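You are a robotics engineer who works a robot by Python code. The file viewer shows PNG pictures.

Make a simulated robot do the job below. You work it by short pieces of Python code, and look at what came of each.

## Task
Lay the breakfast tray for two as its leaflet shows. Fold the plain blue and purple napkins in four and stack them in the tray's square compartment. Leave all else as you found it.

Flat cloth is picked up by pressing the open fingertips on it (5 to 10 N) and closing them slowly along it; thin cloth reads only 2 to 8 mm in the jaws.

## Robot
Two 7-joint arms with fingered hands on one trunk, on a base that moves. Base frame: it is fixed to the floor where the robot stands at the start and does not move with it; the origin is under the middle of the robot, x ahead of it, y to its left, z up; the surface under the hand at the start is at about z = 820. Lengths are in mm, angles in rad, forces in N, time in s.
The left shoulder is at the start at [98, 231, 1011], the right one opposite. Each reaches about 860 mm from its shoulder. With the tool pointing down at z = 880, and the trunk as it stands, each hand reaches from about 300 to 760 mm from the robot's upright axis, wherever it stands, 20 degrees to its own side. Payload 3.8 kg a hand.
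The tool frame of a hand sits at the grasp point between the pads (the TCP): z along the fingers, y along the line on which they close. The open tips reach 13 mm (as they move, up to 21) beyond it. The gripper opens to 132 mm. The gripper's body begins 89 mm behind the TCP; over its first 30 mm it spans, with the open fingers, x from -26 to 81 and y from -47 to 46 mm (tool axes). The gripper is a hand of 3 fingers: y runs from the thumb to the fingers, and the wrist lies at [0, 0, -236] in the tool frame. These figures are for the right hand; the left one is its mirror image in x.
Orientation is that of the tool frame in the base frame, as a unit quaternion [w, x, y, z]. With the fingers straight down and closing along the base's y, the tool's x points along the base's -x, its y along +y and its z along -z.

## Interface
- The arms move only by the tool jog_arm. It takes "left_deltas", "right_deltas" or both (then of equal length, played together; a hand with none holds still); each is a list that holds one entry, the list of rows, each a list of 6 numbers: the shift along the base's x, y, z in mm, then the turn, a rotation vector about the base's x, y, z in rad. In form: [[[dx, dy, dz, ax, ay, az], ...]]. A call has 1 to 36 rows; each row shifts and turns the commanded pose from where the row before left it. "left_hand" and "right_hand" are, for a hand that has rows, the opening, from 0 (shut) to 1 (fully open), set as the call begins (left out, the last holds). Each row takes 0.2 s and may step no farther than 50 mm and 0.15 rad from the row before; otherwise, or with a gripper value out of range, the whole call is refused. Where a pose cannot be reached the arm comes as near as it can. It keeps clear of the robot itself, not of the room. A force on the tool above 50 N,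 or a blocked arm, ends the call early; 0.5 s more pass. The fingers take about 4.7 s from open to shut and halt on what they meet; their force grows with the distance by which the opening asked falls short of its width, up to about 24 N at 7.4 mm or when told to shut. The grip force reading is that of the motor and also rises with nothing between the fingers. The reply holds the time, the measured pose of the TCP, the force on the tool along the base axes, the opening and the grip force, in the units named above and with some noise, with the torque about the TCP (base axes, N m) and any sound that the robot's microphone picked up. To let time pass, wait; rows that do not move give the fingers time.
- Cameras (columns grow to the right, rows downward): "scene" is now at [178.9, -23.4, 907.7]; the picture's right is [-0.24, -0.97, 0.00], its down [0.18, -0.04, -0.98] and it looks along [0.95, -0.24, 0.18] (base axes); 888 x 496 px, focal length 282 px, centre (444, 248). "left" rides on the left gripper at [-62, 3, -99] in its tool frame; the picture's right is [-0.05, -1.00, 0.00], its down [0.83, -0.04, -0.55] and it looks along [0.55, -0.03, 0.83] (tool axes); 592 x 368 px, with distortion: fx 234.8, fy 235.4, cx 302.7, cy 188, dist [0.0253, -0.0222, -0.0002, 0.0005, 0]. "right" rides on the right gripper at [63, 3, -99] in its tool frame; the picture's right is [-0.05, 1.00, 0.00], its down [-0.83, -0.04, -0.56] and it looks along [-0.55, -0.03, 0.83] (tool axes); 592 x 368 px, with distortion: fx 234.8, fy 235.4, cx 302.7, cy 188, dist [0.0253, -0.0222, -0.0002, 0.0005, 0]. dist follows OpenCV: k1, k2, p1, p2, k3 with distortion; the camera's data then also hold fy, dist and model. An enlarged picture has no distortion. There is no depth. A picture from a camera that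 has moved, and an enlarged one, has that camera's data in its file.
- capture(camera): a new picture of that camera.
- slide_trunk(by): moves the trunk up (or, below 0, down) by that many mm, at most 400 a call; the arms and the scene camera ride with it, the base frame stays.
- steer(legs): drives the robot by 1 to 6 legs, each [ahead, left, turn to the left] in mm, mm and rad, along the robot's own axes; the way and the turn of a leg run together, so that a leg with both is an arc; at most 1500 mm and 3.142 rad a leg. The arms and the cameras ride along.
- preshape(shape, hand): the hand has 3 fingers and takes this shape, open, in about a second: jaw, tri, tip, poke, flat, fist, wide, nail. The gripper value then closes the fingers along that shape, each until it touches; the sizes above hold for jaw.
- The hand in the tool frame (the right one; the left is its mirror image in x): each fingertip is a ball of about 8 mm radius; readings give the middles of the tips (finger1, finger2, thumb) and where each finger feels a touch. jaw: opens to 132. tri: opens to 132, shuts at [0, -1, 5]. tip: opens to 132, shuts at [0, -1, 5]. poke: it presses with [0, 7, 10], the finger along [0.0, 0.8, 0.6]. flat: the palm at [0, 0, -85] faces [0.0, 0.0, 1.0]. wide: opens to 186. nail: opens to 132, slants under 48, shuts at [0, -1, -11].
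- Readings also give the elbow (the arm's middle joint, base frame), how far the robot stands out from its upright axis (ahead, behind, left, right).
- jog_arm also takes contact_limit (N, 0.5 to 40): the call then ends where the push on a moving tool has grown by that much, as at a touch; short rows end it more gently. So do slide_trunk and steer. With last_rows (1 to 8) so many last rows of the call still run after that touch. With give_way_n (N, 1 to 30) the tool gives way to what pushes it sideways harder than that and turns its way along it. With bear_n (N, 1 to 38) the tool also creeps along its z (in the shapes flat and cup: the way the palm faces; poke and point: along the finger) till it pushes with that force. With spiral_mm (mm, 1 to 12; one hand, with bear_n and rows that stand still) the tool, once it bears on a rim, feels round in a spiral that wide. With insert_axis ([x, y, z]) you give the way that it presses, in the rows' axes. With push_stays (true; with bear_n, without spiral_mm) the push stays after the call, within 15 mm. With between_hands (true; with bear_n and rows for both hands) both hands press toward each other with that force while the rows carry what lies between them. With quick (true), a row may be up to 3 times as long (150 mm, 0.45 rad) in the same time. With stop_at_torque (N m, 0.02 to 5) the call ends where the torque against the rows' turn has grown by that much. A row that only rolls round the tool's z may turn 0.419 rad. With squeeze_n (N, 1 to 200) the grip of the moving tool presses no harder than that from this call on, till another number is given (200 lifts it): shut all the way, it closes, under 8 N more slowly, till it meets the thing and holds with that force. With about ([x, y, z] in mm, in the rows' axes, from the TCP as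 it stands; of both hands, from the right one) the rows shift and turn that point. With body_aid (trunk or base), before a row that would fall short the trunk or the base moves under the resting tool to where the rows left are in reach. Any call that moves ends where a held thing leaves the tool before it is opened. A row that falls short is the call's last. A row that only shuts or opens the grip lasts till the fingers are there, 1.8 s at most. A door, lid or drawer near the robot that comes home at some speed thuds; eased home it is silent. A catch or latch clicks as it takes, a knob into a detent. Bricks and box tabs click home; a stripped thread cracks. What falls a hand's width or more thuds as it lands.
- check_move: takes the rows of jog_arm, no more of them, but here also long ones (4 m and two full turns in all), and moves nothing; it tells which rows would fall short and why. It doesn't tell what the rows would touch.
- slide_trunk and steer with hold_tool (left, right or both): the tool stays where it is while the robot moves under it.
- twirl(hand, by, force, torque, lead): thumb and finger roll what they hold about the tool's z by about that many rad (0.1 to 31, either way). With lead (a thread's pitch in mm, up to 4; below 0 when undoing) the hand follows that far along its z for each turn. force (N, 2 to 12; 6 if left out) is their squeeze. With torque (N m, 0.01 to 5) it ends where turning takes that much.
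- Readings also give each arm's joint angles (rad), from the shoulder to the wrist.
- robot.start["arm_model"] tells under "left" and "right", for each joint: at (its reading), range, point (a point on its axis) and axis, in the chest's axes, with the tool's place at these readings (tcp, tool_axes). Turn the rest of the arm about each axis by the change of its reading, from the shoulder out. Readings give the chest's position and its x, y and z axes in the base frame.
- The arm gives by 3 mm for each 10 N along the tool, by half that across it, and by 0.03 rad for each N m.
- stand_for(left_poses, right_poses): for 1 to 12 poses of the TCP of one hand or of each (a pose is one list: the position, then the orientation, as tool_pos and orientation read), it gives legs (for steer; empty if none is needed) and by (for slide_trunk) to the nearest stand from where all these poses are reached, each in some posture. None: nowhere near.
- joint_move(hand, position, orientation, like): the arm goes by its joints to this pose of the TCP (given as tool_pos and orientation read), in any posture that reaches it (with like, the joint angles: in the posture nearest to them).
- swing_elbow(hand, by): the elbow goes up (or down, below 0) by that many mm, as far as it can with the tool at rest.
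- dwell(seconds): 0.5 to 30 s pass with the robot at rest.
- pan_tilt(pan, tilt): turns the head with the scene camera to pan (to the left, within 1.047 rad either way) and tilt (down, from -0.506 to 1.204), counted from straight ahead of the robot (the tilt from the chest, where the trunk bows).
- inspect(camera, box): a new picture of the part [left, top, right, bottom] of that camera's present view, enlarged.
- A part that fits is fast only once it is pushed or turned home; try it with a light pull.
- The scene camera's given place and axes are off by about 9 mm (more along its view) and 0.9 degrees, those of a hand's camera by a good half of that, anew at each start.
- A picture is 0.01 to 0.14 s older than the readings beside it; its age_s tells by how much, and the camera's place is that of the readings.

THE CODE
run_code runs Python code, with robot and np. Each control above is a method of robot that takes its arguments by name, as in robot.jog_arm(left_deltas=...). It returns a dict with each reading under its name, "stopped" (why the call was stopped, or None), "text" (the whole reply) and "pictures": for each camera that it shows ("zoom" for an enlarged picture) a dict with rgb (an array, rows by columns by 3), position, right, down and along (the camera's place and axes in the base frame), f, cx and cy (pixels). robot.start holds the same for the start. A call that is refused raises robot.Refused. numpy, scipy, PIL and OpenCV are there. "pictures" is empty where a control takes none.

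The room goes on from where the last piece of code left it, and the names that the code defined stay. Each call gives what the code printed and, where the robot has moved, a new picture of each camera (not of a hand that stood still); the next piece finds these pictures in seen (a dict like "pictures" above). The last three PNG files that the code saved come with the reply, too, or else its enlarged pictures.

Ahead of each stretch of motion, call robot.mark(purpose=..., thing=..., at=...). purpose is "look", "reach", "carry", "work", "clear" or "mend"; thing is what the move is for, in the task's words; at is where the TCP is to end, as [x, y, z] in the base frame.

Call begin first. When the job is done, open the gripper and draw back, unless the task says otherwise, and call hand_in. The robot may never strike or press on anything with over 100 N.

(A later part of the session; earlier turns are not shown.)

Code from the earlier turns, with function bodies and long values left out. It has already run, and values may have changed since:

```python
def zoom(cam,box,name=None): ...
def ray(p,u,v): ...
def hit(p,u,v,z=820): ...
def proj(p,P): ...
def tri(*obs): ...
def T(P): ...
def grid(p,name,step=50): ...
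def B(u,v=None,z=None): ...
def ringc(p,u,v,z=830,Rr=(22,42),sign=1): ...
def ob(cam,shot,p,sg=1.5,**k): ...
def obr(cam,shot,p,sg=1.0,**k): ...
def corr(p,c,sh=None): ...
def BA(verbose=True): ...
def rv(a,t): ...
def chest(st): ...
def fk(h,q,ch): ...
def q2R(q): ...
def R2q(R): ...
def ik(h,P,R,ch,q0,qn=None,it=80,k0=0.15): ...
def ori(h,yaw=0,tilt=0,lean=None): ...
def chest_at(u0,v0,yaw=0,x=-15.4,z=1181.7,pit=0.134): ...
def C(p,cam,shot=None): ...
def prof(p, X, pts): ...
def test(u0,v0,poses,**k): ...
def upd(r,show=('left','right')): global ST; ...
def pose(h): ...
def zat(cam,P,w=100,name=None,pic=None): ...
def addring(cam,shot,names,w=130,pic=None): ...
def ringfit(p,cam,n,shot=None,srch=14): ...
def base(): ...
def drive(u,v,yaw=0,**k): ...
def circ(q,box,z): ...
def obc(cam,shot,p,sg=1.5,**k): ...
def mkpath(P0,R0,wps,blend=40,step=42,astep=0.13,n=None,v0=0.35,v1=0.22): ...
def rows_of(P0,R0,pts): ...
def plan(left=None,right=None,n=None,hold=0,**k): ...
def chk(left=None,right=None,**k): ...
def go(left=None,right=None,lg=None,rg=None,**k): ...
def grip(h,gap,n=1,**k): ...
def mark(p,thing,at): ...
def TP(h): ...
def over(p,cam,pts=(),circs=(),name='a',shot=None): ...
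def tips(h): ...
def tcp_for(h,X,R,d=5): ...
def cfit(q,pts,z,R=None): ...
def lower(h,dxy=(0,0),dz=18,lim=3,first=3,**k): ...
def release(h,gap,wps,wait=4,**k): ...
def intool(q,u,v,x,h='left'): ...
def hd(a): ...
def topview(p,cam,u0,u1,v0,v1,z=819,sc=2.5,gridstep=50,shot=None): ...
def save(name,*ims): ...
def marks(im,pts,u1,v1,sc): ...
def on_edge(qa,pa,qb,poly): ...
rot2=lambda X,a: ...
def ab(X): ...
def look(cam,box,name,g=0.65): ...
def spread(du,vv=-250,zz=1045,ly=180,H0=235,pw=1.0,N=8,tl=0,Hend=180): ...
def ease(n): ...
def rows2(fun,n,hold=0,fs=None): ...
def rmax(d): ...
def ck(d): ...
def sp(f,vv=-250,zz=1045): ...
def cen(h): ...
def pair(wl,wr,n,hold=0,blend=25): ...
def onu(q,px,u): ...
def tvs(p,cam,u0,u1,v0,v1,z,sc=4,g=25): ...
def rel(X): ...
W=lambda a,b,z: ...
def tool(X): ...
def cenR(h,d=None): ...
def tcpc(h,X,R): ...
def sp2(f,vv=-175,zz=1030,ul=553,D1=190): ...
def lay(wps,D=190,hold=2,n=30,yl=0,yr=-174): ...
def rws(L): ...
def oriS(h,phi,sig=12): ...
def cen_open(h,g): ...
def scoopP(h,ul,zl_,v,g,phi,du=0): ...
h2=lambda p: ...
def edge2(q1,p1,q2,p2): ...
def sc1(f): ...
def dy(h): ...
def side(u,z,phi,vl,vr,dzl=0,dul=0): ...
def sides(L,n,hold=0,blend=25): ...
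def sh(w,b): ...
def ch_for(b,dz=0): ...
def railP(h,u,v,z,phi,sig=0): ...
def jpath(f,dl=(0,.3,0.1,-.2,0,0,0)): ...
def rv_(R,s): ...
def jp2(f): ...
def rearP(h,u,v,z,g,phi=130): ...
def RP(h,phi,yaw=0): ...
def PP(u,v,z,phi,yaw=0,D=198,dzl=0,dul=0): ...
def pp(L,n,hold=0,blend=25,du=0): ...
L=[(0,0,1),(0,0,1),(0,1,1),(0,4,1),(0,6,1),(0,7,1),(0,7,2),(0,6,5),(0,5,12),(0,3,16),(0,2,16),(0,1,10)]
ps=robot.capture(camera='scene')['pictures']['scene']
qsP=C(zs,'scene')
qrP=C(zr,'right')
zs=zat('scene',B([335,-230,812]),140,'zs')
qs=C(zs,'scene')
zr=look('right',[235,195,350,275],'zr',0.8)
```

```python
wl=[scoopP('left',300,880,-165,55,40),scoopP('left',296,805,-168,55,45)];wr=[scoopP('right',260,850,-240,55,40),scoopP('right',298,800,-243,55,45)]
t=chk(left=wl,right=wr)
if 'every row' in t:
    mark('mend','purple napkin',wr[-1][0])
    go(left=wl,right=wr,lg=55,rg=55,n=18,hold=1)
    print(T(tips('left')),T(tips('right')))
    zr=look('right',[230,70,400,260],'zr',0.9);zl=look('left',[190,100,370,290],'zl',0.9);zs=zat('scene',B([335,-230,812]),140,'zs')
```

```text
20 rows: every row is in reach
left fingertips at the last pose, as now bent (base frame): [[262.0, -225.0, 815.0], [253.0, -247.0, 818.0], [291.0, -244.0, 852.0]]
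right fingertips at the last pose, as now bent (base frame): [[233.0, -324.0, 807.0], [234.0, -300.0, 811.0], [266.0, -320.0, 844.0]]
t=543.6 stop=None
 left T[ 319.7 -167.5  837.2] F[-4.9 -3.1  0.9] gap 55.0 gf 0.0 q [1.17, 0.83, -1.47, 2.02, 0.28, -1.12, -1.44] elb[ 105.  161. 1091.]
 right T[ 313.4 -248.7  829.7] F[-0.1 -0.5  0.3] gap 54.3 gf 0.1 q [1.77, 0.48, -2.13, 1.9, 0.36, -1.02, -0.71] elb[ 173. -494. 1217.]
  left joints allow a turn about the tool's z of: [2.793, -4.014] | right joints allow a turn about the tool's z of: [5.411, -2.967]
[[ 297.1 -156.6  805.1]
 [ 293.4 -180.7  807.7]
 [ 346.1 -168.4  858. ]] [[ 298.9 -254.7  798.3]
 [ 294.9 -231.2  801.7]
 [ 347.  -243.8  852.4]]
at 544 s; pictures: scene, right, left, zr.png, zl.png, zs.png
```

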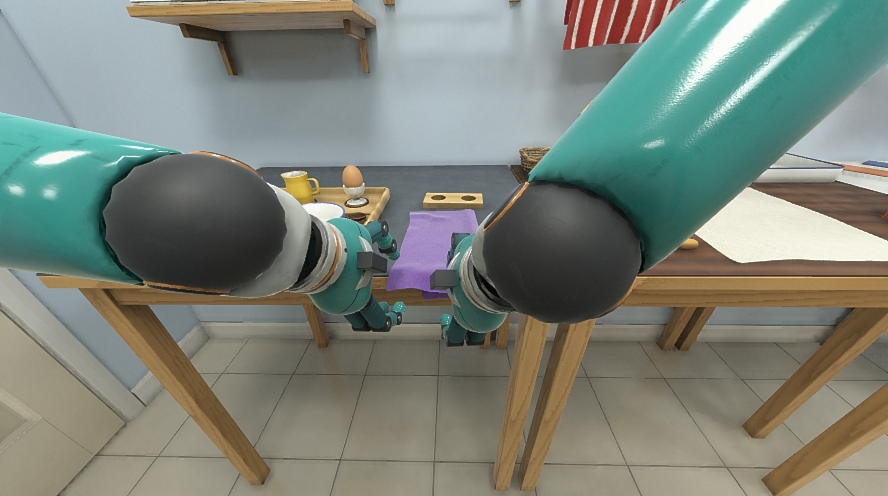

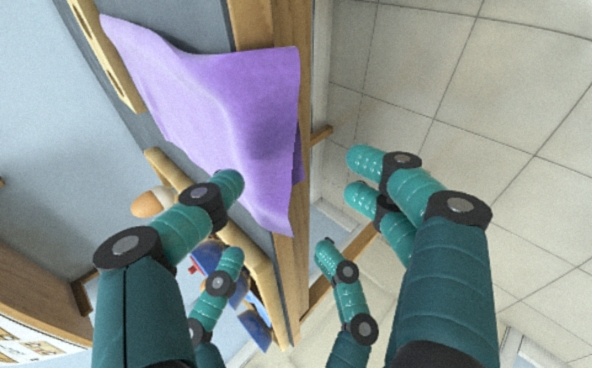

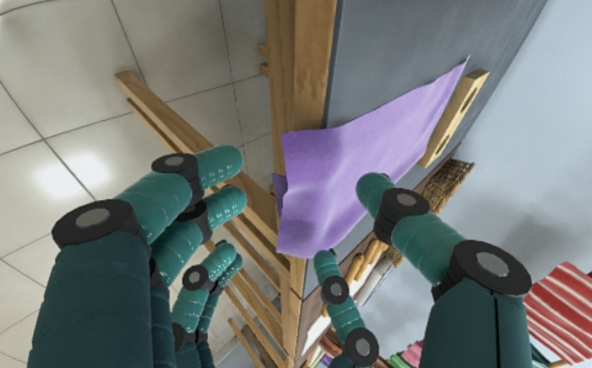

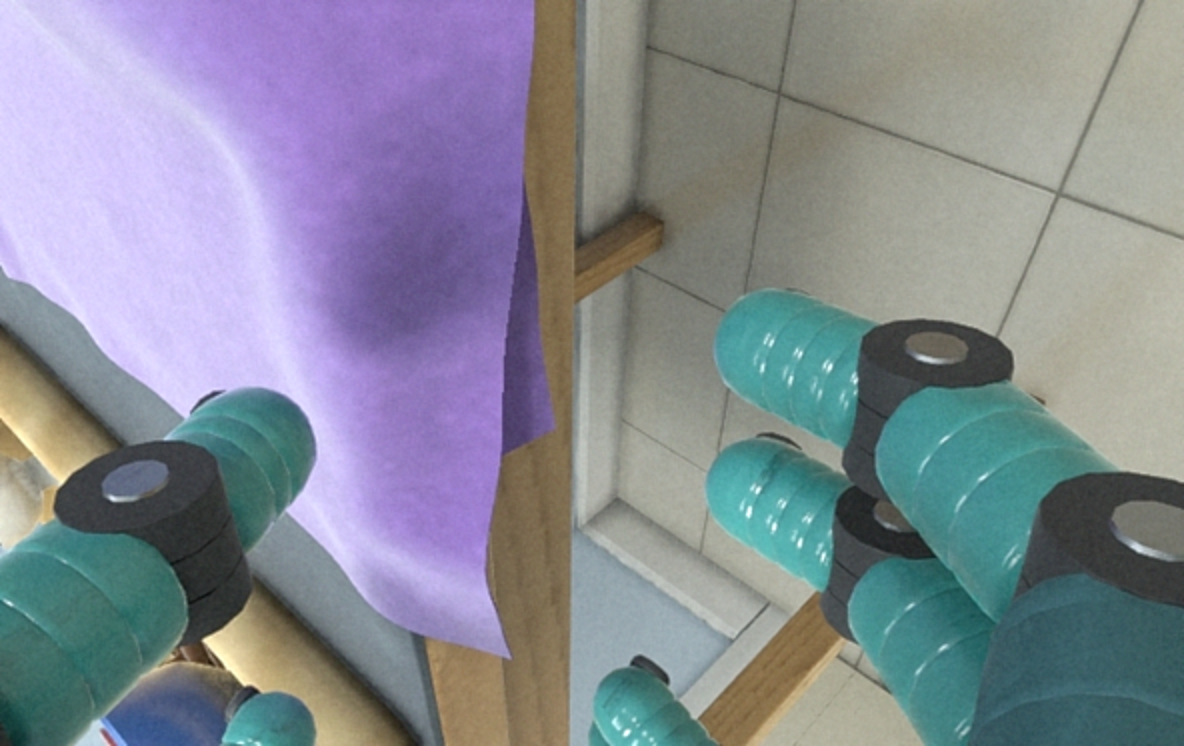

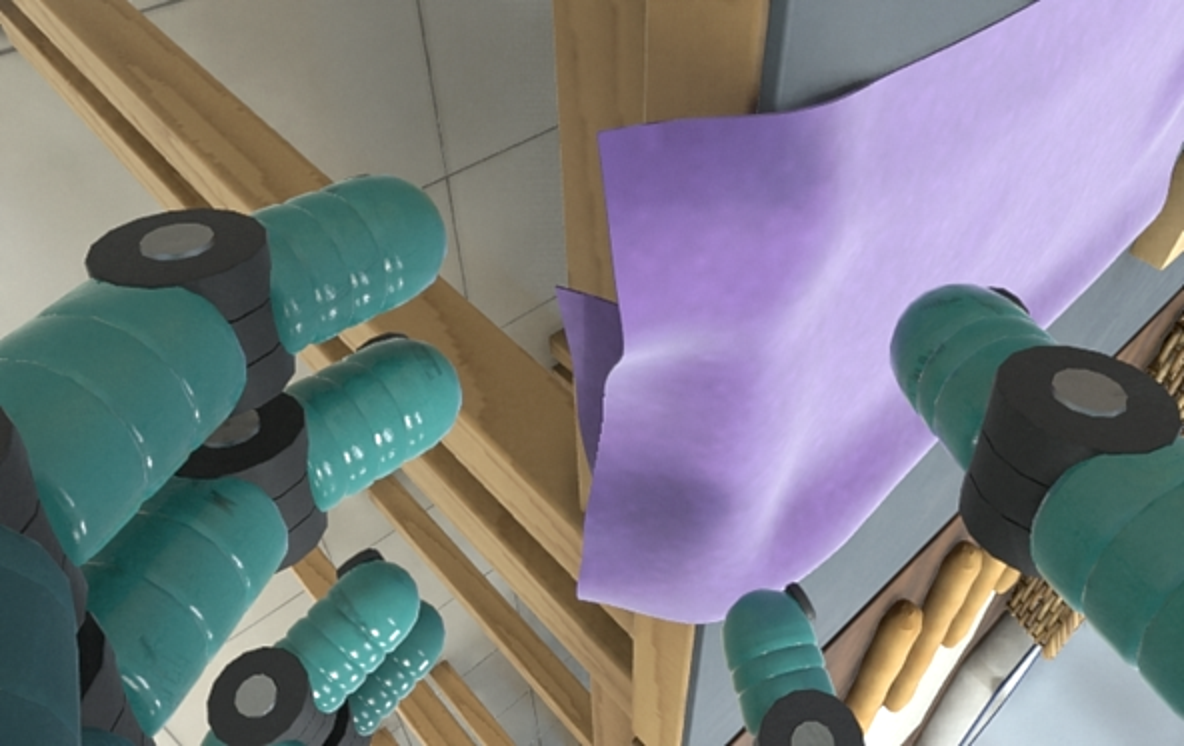

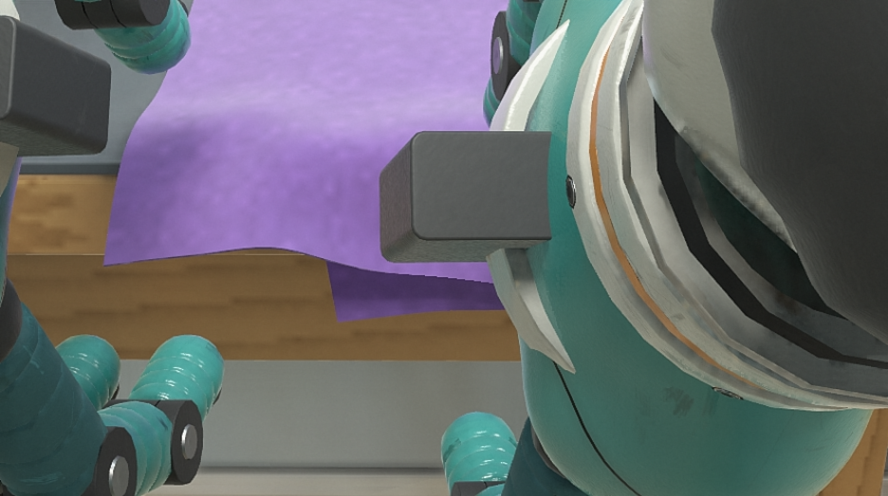

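```python
qs=C(zs,'scene');qr=C(zr,'right');ql=C(zl,'left');pr=C(seen['right'],'right')
for nm,a,b,c in[('topcorner',(511,659),(598,131),(104,266)),('lowcorner',(554,429),(556,287),(338,322))]:
    print(nm,'rl',*[np.round(x,1) for x in (lambda X,e:(T(X),e))(*tri((qr,*h2(a)),(ql,*h2(b))))],'rs',*[np.round(x,1) for x in (lambda X,e:(T(X),e))(*tri((qr,*h2(a)),(qs,*c)))],'ls',*[np.round(x,1) for x in (lambda X,e:(T(X),e))(*tri((ql,*h2(b)),(qs,*c)))])
X,e=tri((pr,296,47),(ql,*h2((578,598))));print('fold rl',T(X),e)
X,e=tri((qrP,*h2((492,127))),(pr,296,47));print('fold rr',T(X),e)
X,e=tri((qrP,*h2((1116,193))),(qr,*h2((511,659))));print('top rr',T(X),e)
print('pred tips in scene',proj(qs,tips('left')),proj(qs,tips('right')))
for nm,pts in[('top hem',[(525,150),(515,260),(503,400),(490,540)]),('low hem',[(527,200),(540,310),(554,429)])]:
    for p in pts:
        o,d=ray(qr,*h2(p));o=T(o);d=T(d);print(nm,p,[(o+d*(u-o[0])/d[0]).round().tolist() for u in(335,340,345,350)])
for p in[(430,650),(505,700)]:
    o,d=ray(qr,*h2(p));o=T(o);d=T(d);print('slab',[(o+d*(u-o[0])/d[0]).round().tolist() for u in(355,360,365)])
```

```text
topcorner rl [ 333.3 -154.9  811.5] [6. 6.] rs [ 335.8 -154.1  812.1] [3.9 3.9] ls [ 329.7 -154.3  809.5] [2. 2.]
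lowcorner rl [ 341.4 -203.   788. ] [5.6 5.6] rs [ 343. -204.  789.] [3.6 3.6] ls [ 339.1 -203.8  785.1] [2. 2.]
fold rl [ 335.3 -298.5  796.7] [5.4, 5.4]
fold rr [ 335.9 -297.4  798.8] [3.9, 3.9]
top rr [ 335.7 -154.8  815. ] [2.1, 2.1]
pred tips in scene [[ 84.3 395.3]
 [197.2 398.7]
 [154.3  49.2]] [[561.6 413.5]
 [447.6 415.3]
 [507.6  67.4]]
top hem (525, 150) [[335.0, -272.0, 805.0], [340.0, -269.0, 801.0], [345.0, -265.0, 796.0], [350.0, -261.0, 791.0]]
top hem (515, 260) [[335.0, -256.0, 809.0], [340.0, -252.0, 804.0], [345.0, -247.0, 799.0], [350.0, -243.0, 795.0]]
top hem (503, 400) [[335.0, -232.0, 813.0], [340.0, -227.0, 809.0], [345.0, -221.0, 805.0], [350.0, -215.0, 800.0]]
top hem (490, 540) [[335.0, -203.0, 819.0], [340.0, -195.0, 816.0], [345.0, -187.0, 812.0], [350.0, -179.0, 808.0]]
low hem (527, 200) [[335.0, -265.0, 806.0], [340.0, -261.0, 801.0], [345.0, -257.0, 796.0], [350.0, -253.0, 791.0]]
low hem (540, 310) [[335.0, -245.0, 804.0], [340.0, -240.0, 799.0], [345.0, -235.0, 794.0], [350.0, -229.0, 790.0]]
low hem (554, 429) [[335.0, -218.0, 802.0], [340.0, -211.0, 797.0], [345.0, -204.0, 792.0], [350.0, -197.0, 787.0]]
slab [[355.0, -151.0, 825.0], [360.0, -143.0, 822.0], [365.0, -134.0, 819.0]]
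slab [[355.0, -104.0, 805.0], [360.0, -93.0, 802.0], [365.0, -82.0, 798.0]]
at 544 s; pictures: none, as the robot has not moved
```

```python
wr=[scoopP('right',322,795,-229,55,45),scoopP('right',338,797,-229,55,45),scoopP('right',346,805,-229,55,45)]
t=chk(right=wr)
if 'every row' in t:
    mark('mend','purple napkin',wr[-1][0])
    go(right=wr,n=9,hold=1,blend=4)
    print(T(tips('right')))
    zr=look('right',[250,110,400,250],'zr',0.9);zl=look('left',[220,110,340,290],'zl',0.9);zs=zat('scene',B([335,-230,812]),140,'zs')
```

```text
4 rows: every row is in reach
right fingertips at the last pose, as now bent (base frame): [[277.0, -319.0, 804.0], [278.0, -296.0, 808.0], [326.0, -319.0, 858.0]]
t=545.7 stop=None
 right T[ 363.1 -234.   834.3] F[-0.   0.2  0.1] gap 54.3 gf 0.1 q [1.79, 0.45, -2.12, 1.72, 0.44, -0.86, -0.8] elb[ 173. -484. 1219.]
  right joints allow a turn about the tool's z of: [5.411, -2.793]
[[ 348.7 -239.9  802.9]
 [ 344.5 -216.6  806.3]
 [ 396.6 -228.7  857. ]]
at 546 s; pictures: scene, right, zr.png, zl.png, zs.png
```

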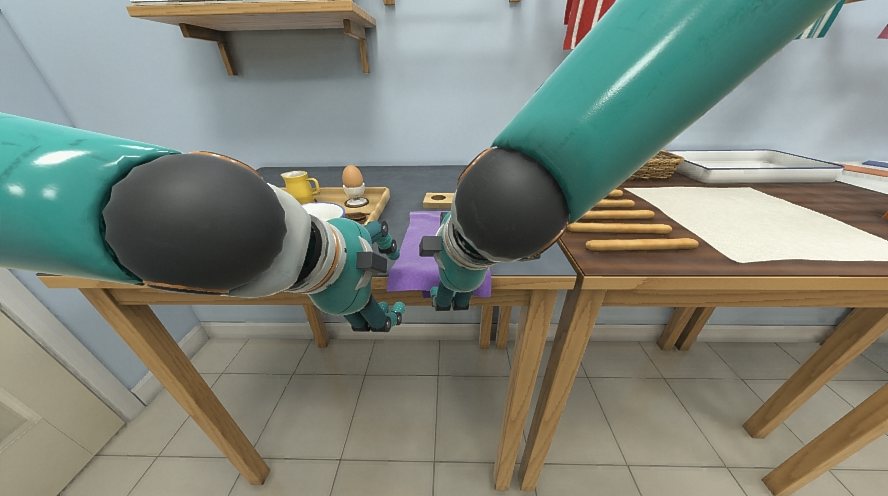

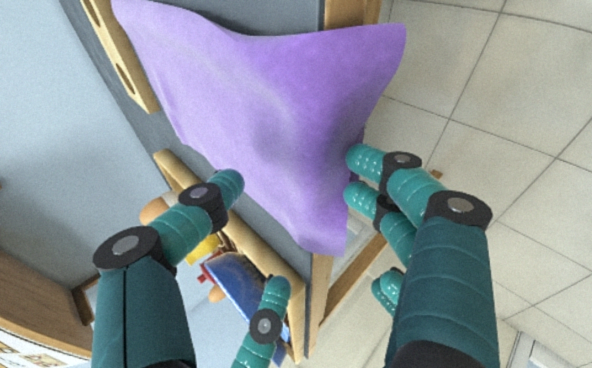

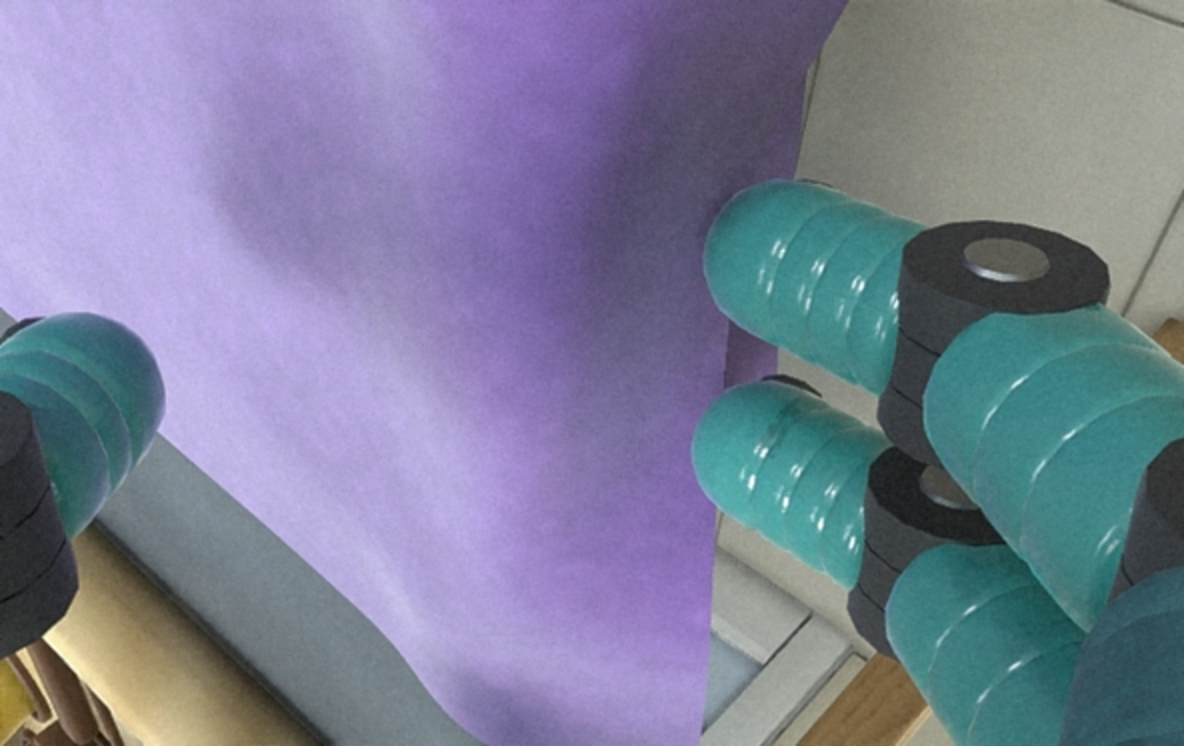

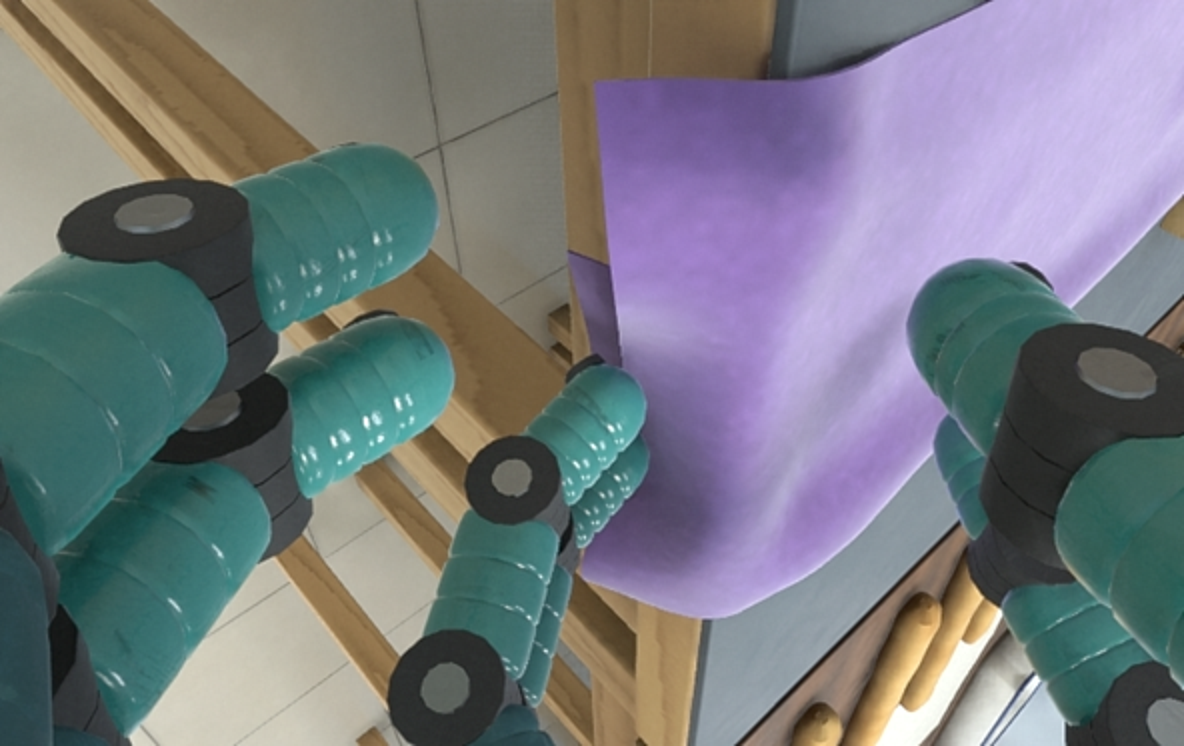

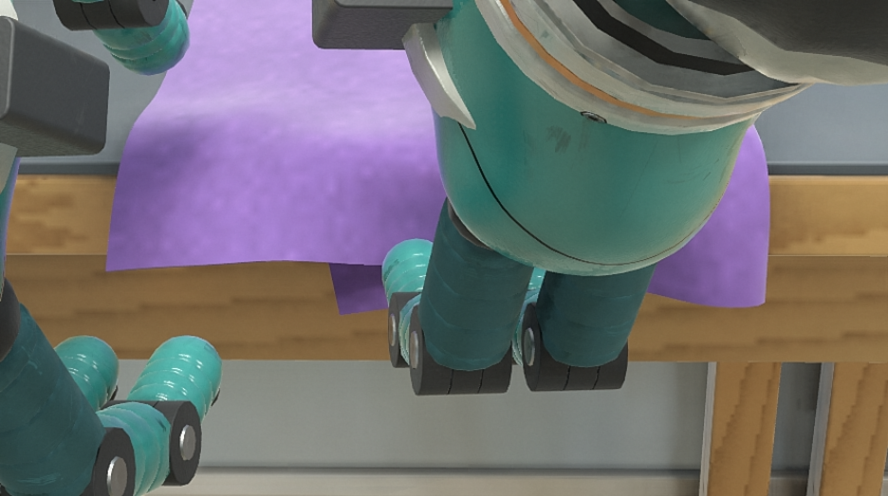

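```python
def lowP(h,u,v,z,g,phi=45,sig=12):
    R=oriS(h,phi,sig);e=np.array([np.cos(np.radians(phi)),0,np.sin(np.radians(phi))]);return (np.array([u,v,z])+e*(g/2+8),R)
wl=[lowP('left',312,-171,785,62),lowP('left',341,-171,785,62),lowP('left',340,-171,834,62)]
wr=[lowP('right',330,-231,799,55),lowP('right',322,-231,797,55),lowP('right',322,-231,797,55)]
d=pair(wl,wr,12,2,8)
if ck(d):
    mark('mend','purple napkin',wl[-1][0])
    upd(robot.jog_arm(**d,left_hand=62/132))
    print(T(tips('left')),T(tips('right')))
    zr=look('right',[230,100,400,260],'zr',0.9);zl=look('left',[190,110,370,290],'zl',0.9);zs=zat('scene',B([335,-230,812]),140,'zs')
```

```text
{'left_deltas': (np.float64(11.0), np.float64(0.002)), 'right_deltas': (np.float64(7.0), np.float64(0.003))} ['every row is in reach']
t=548.6 stop=None
 left T[ 366.6 -170.6  866.1] F[-5.  -3.4  0.7] gap 61.8 gf 0.2 q [1.26, 0.83, -1.44, 1.9, 0.42, -1.03, -1.51] elb[ 119.  153. 1116.]
 right T[ 338.8 -237.   825.5] F[ 0.1 -0.5  0.6] gap 54.3 gf 0.0 q [1.76, 0.45, -2.12, 1.79, 0.4, -0.94, -0.76] elb[ 173. -486. 1211.]
  left_mean force: [-5.59, -1.94, 0.72] | right_mean force: [-0.06, -0.38, 0.64] | left joints allow a turn about the tool's z of: [2.793, -4.363] | right joints allow a turn about the tool's z of: [5.236, -2.793]
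[[ 342.1 -159.2  831.4]
 [ 337.7 -182.7  834.5]
 [ 395.9 -171.5  888.9]] [[ 324.3 -243.   794.1]
 [ 320.3 -219.5  797.5]
 [ 372.3 -232.   848.2]]
at 549 s; pictures: scene, right, left, zr.png, zl.png, zs.png
```

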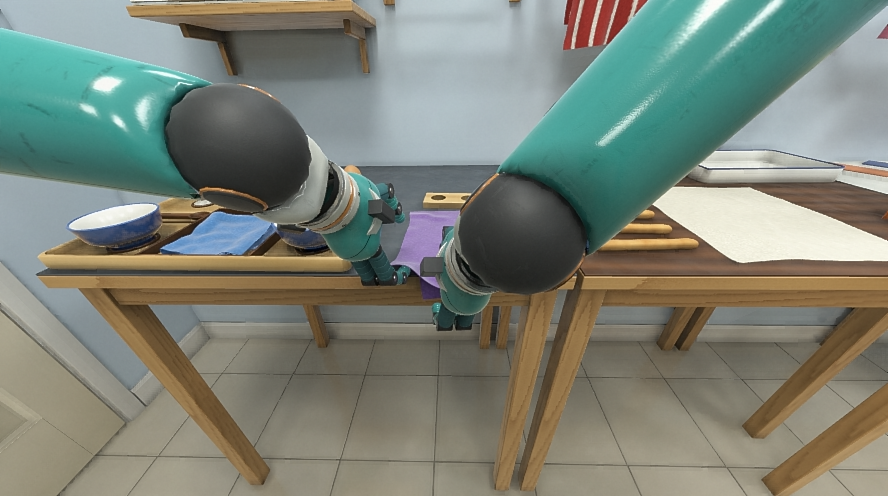

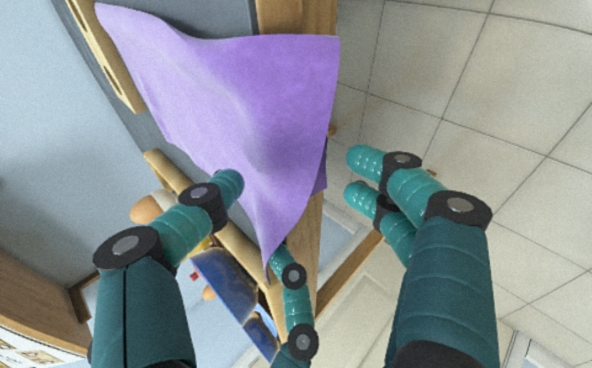

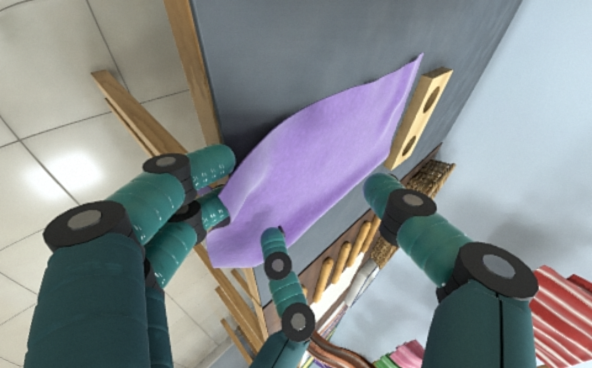

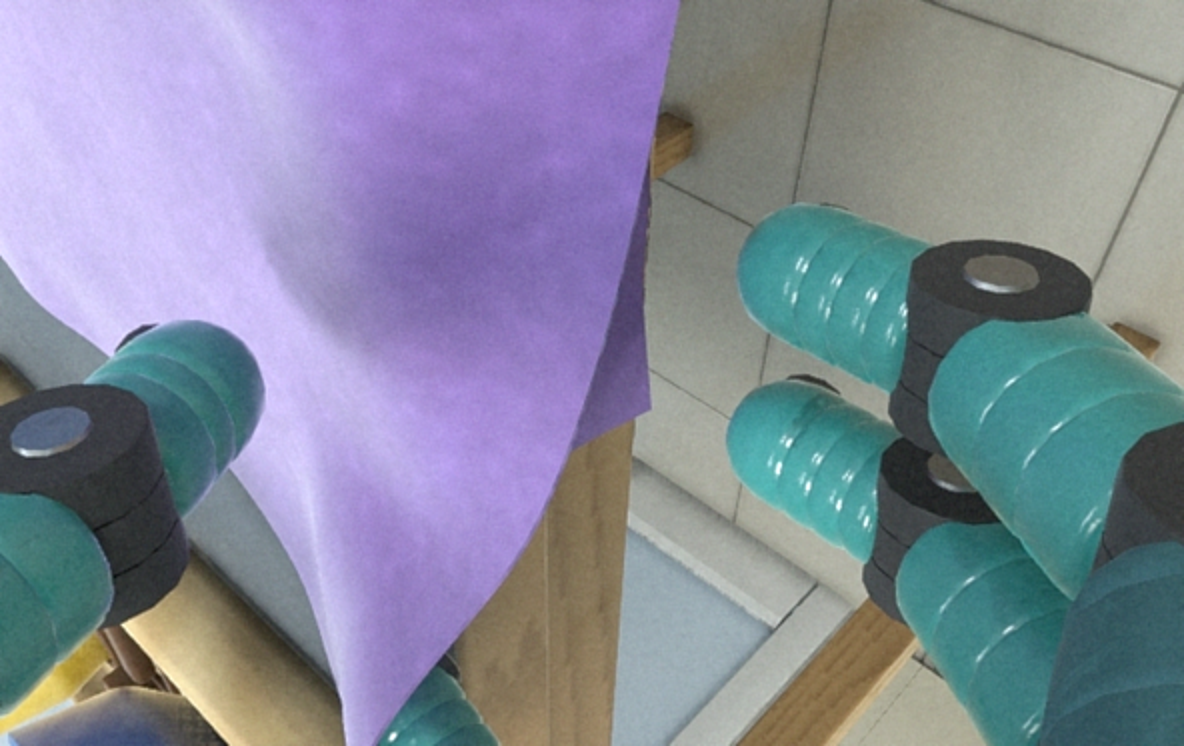

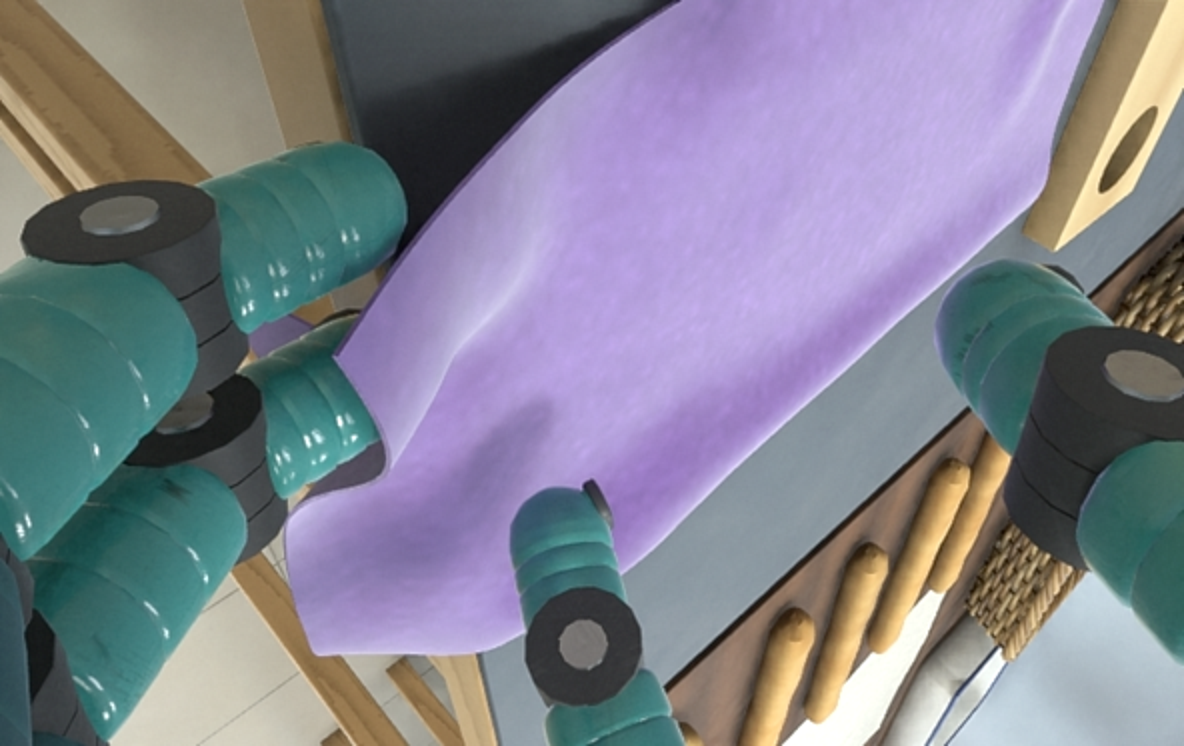

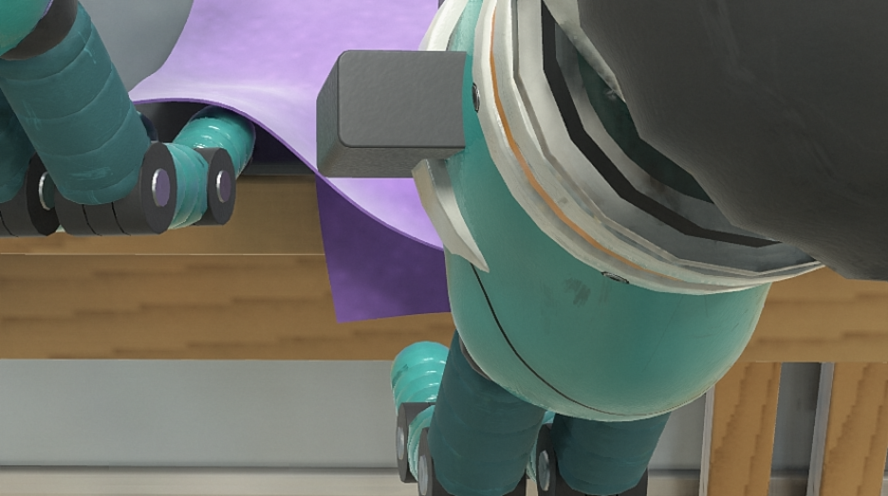

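```python
qr4=C(zr,'right');qs4=C(zs,'scene');pr4=C(seen['right'],'right')
X,e=tri((qr,*h2((554,429))),(qr4,*h2((650,409))));print('lowcorner rr',T(X),e)
X,e=tri((pr,296,47),(pr4,339,37));print('fold rr',T(X),e)
print(proj(qs4,tips('right')))
# shift scene rays into the right hand's frame by the fingertip offset
o,d=ray(qs4,420,371);tp=tips('right')[1];off=tp-(o+d*((tp-o)@d));print('off',T(off))
def sr(p): o,d=ray(qs4,*p);return T(o+off),T(d)
def hem(pts_r,p):
    o,d=sr(p);best=None
    for a,b in zip(pts_r[:-1],pts_r[1:]):
        for t in np.linspace(0,1,21):
            o2,d2=ray(qr4,*h2(np.array(a)*(1-t)+np.array(b)*t));o2=T(o2);d2=T(d2)
            n=np.cross(d,d2);e=abs((o2-o)@n)/np.linalg.norm(n);s=np.cross(o2-o,d2)@n/(n@n)
            if best is None or e<best[0]: best=(e,o+d*s)
    return best[1].round(1),round(best[0],1)
top=[(678,0),(650,175),(615,300),(575,435),(530,530),(450,655)];low=[(650,175),(645,270),(650,409)]
for p in[(320,177),(380,222),(440,249)]: print('top',hem(top,p))
for p in[(338,322),(445,313)]: print('low',hem(low,p))
for p in[(650,175),(632,240),(615,300)]:
    o,d=ray(qr4,*h2(p));o=T(o);d=T(d);print(p,[(o+d*(u-o[0])/d[0]).round().tolist() for u in(336,340,344)])
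```

```text
lowcorner rr [ 344.9 -204.2  792.3] [0.2, 0.2]
fold rr [ 334.2 -298.9  804.9] [1.8, 1.8]
[[505.5 344.9]
 [397.8 345.9]
 [456.1  21.5]]
off [3.4 4.9 4.1]
top (array([ 340.7, -198.1,  834.6]), np.float64(0.2))
top (array([ 338.7, -210.8,  823.9]), np.float64(0.1))
top (array([ 336.4, -223.9,  818.2]), np.float64(0.1))
low (array([ 353.5, -198.1,  782.1]), np.float64(0.0))
low (array([ 351.6, -223.8,  786.6]), np.float64(0.0))
(650, 175) [[336.0, -255.0, 806.0], [340.0, -251.0, 801.0], [344.0, -247.0, 796.0]]
(632, 240) [[336.0, -249.0, 809.0], [340.0, -244.0, 804.0], [344.0, -239.0, 799.0]]
(615, 300) [[336.0, -242.0, 811.0], [340.0, -237.0, 807.0], [344.0, -231.0, 802.0]]
at 549 s; pictures: none, as the robot has not moved
```

```python
wr=[scoopP('right',326,800,-231,55,45),scoopP('right',347,800,-231,55,45),scoopP('right',347,822,-231,55,45)]
t=chk(right=wr)
if 'every row' in t:
    mark('mend','purple napkin',wr[-1][0])
    go(right=wr,n=9,hold=1,blend=3)
    print(T(tips('right')))
    zr=look('right',[250,110,400,250],'zr',0.9);zl=look('left',[170,130,340,290],'zl',0.9);zs=zat('scene',B([335,-230,812]),140,'zs')
```

```text
4 rows: every row is in reach
right fingertips at the last pose, as now bent (base frame): [[276.0, -321.0, 821.0], [278.0, -297.0, 825.0], [325.0, -321.0, 875.0]]
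t=550.7 stop=None
 right T[ 363.1 -236.1  851.6] F[-0.3 -0.5  0.6] gap 54.3 gf 0.1 q [1.83, 0.47, -2.12, 1.76, 0.48, -0.86, -0.8] elb[ 172. -485. 1236.]
  right joints allow a turn about the tool's z of: [5.585, -2.793]
[[ 348.5 -242.   820.2]
 [ 344.5 -218.6  823.6]
 [ 396.6 -231.1  874.3]]
at 551 s; pictures: scene, right, zr.png, zl.png, zs.png
```

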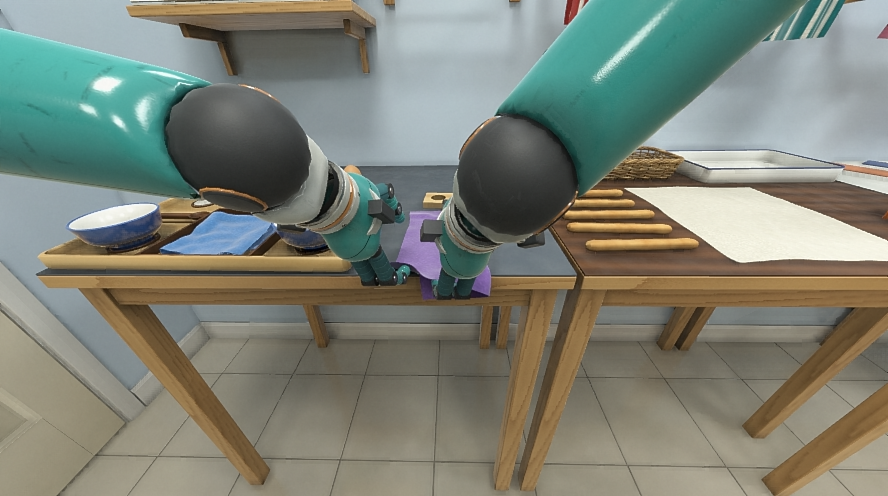

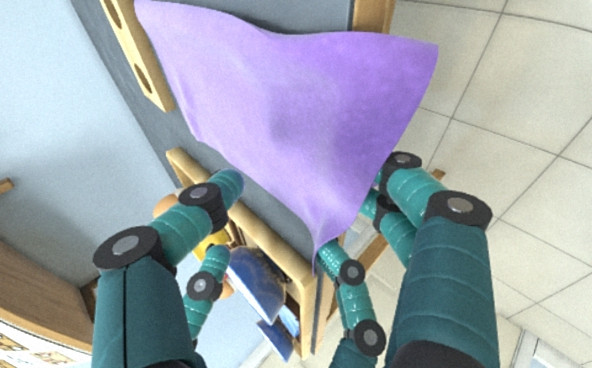

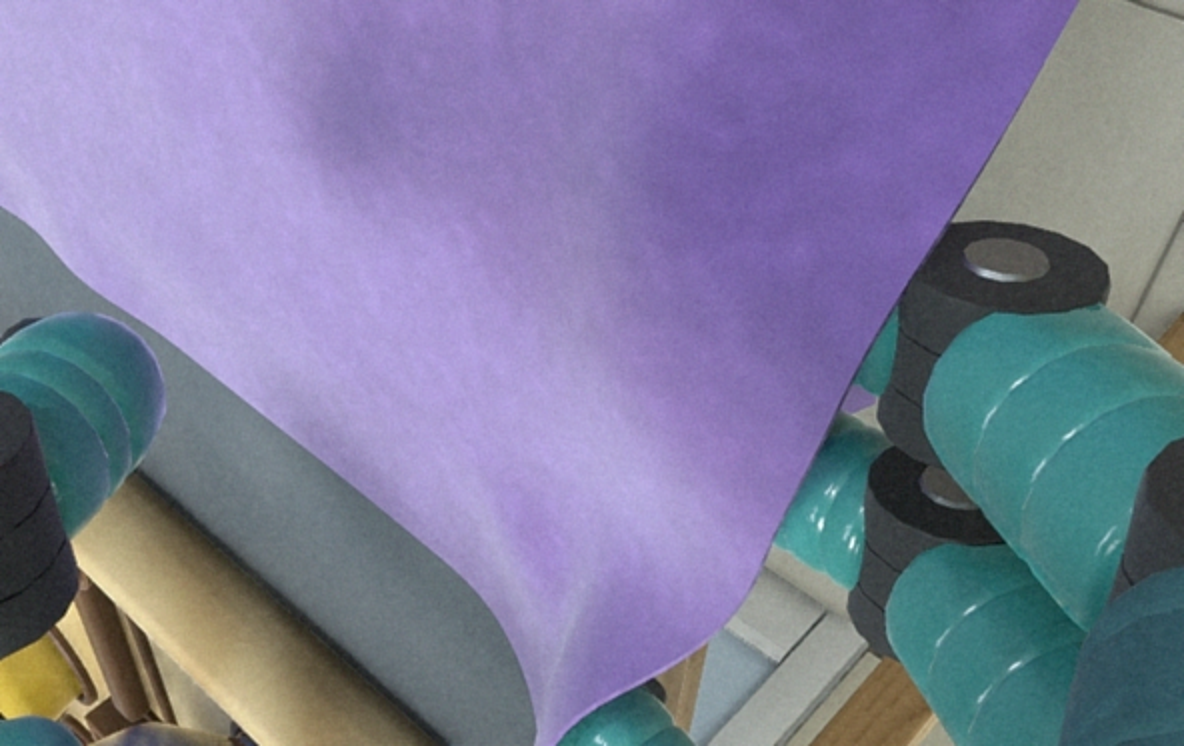

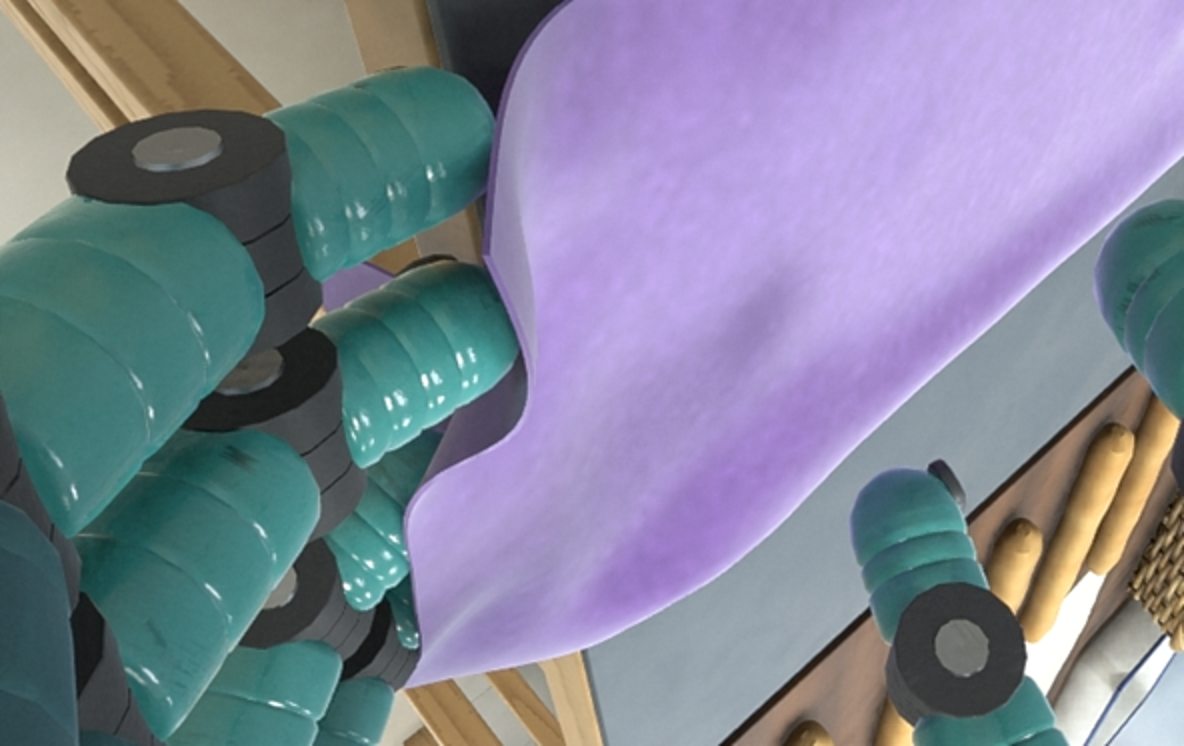

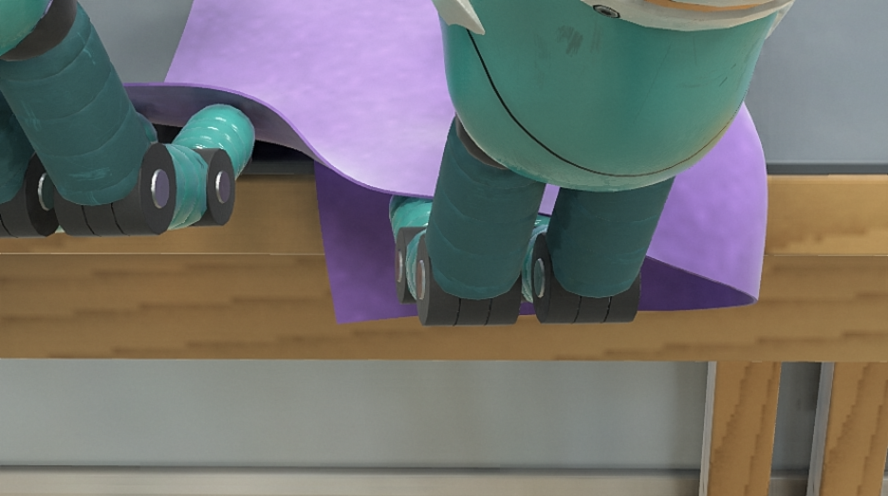

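```python
mark('mend','purple napkin',TP('right')+[-17,0,-8])
Lr=[(-2,0,2),(-2,0,0)]+[(-1.65,0,-1.25)]*8+[(0,0,0)]*2
Ll=[(-5,1,-2),(-9,1,-6),(-10,1,-9),(-8,1,-10),(-4,0,-10),(0,0,-8),(0,0,-4)]+[(0,0,0)]*5
upd(robot.jog_arm(left_deltas=rws(Ll),right_deltas=rws(Lr),right_hand=0,squeeze_n=7))
print(dy('right'),T(tips('right')),T(tips('left')))
zr=look('right',[230,60,430,260],'zr',0.9);zs=zat('scene',B([335,-230,822]),140,'zs')
```

```text
t=553.5 stop=None
 left T[ 330.6 -166.4  817. ] F[-4.7 -3.3  0.5] gap 61.8 gf 0.1 q [1.14, 0.81, -1.48, 1.94, 0.24, -1.06, -1.44] elb[ 103.  158. 1080.]
 right T[ 345.9 -236.1  843.9] F[ 0.2 -0.7  0.5] gap 0.0 gf 7.0 q [1.81, 0.46, -2.12, 1.8, 0.44, -0.92, -0.77] elb[ 172. -486. 1229.]
  left_mean force: [-5.36, -2.3, 0.42] | right_mean force: [-0.16, -0.4, 0.26] | left joints allow a turn about the tool's z of: [2.793, -4.014] | right joints allow a turn about the tool's z of: [5.411, -2.793]
[ 9.6 10.5] [[ 354.1 -242.9  834.8]
 [ 350.1 -219.2  837.7]
 [ 358.6 -230.9  844. ]] [[ 306.  -155.1  782.3]
 [ 301.7 -178.5  785.4]
 [ 359.8 -167.3  839.8]]
at 554 s; pictures: scene, right, left, zr.png, zs.png
```

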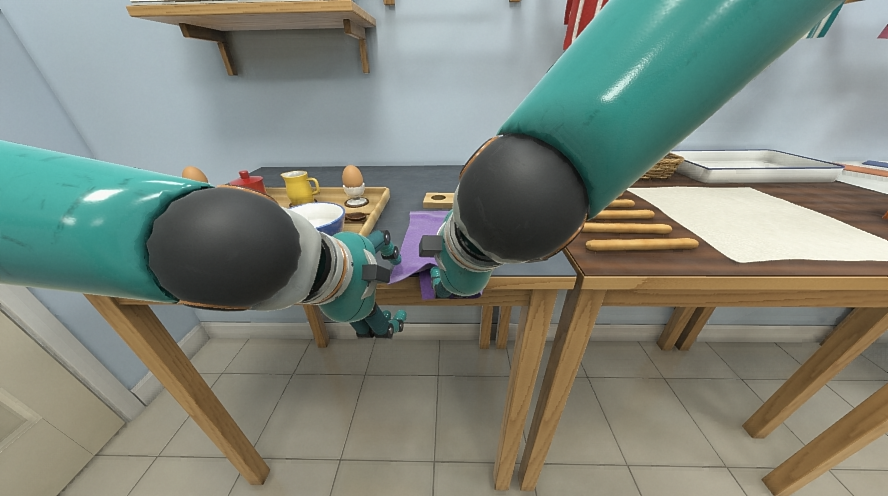

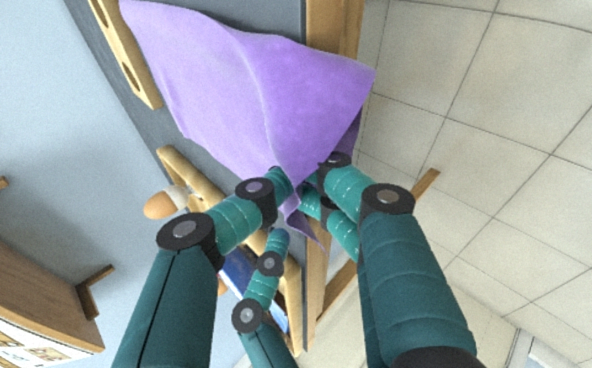

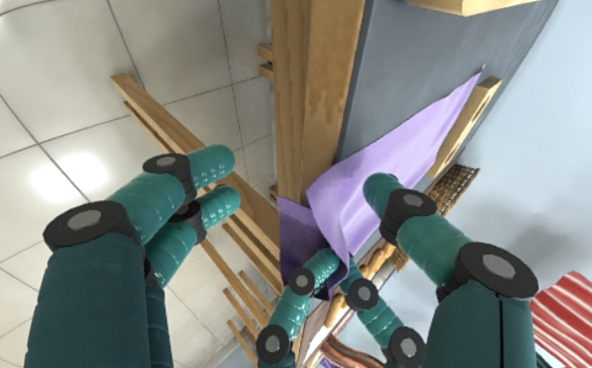

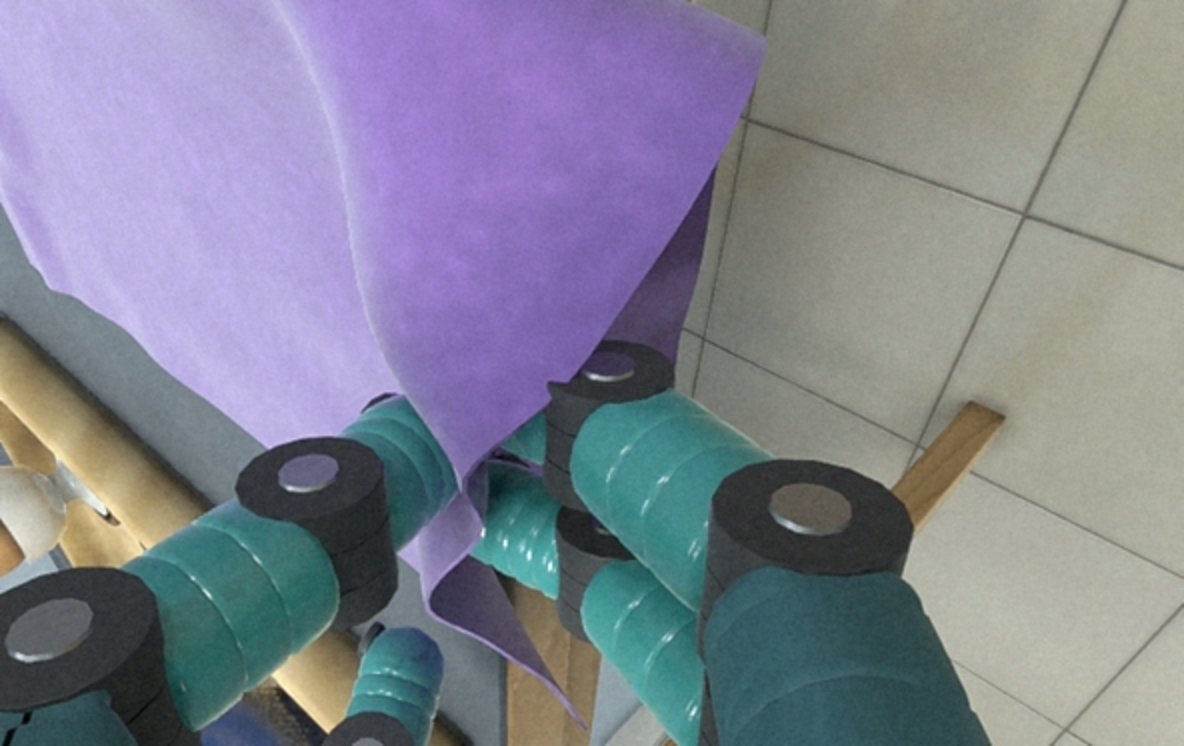

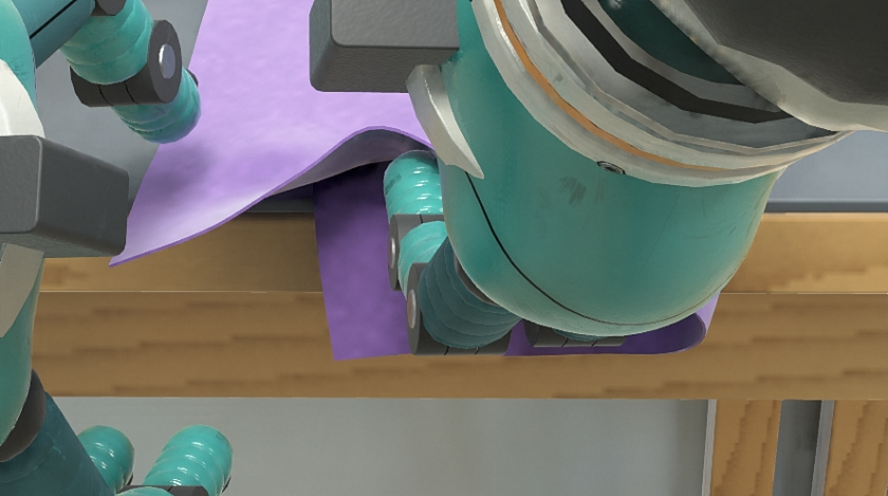

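```python
mark('mend','purple napkin',TP('right')+[8,-45,6])
go(right=[(TP('right')+[8,-45,6],pose('right')[1])],n=9,hold=2)
print(dy('right'),T(tips('right')))
zl=look('left',[230,130,400,330],'zl',0.9);zs=zat('scene',B([335,-245,822]),140,'zs');zr=look('right',[230,60,430,260],'zr',0.9)
```

```text
t=555.9 stop=None
 right T[ 353.9 -280.9  850.2] F[-0.4 -0.6 -0.2] gap 0.0 gf 7.0 q [1.81, 0.59, -2.15, 1.87, 0.37, -0.88, -0.77] elb[ 168. -525. 1239.]
  left_mean force: [-5.34, -2.23, 0.36] | right_mean force: [-0.32, -0.36, -0.17] | right joints allow a turn about the tool's z of: [5.76, -2.793]
[ 9.6 10.5] [[ 362.2 -287.7  841.2]
 [ 358.1 -264.   844. ]
 [ 366.6 -275.6  850.3]]
at 556 s; pictures: scene, right, zl.png, zs.png, zr.png
```

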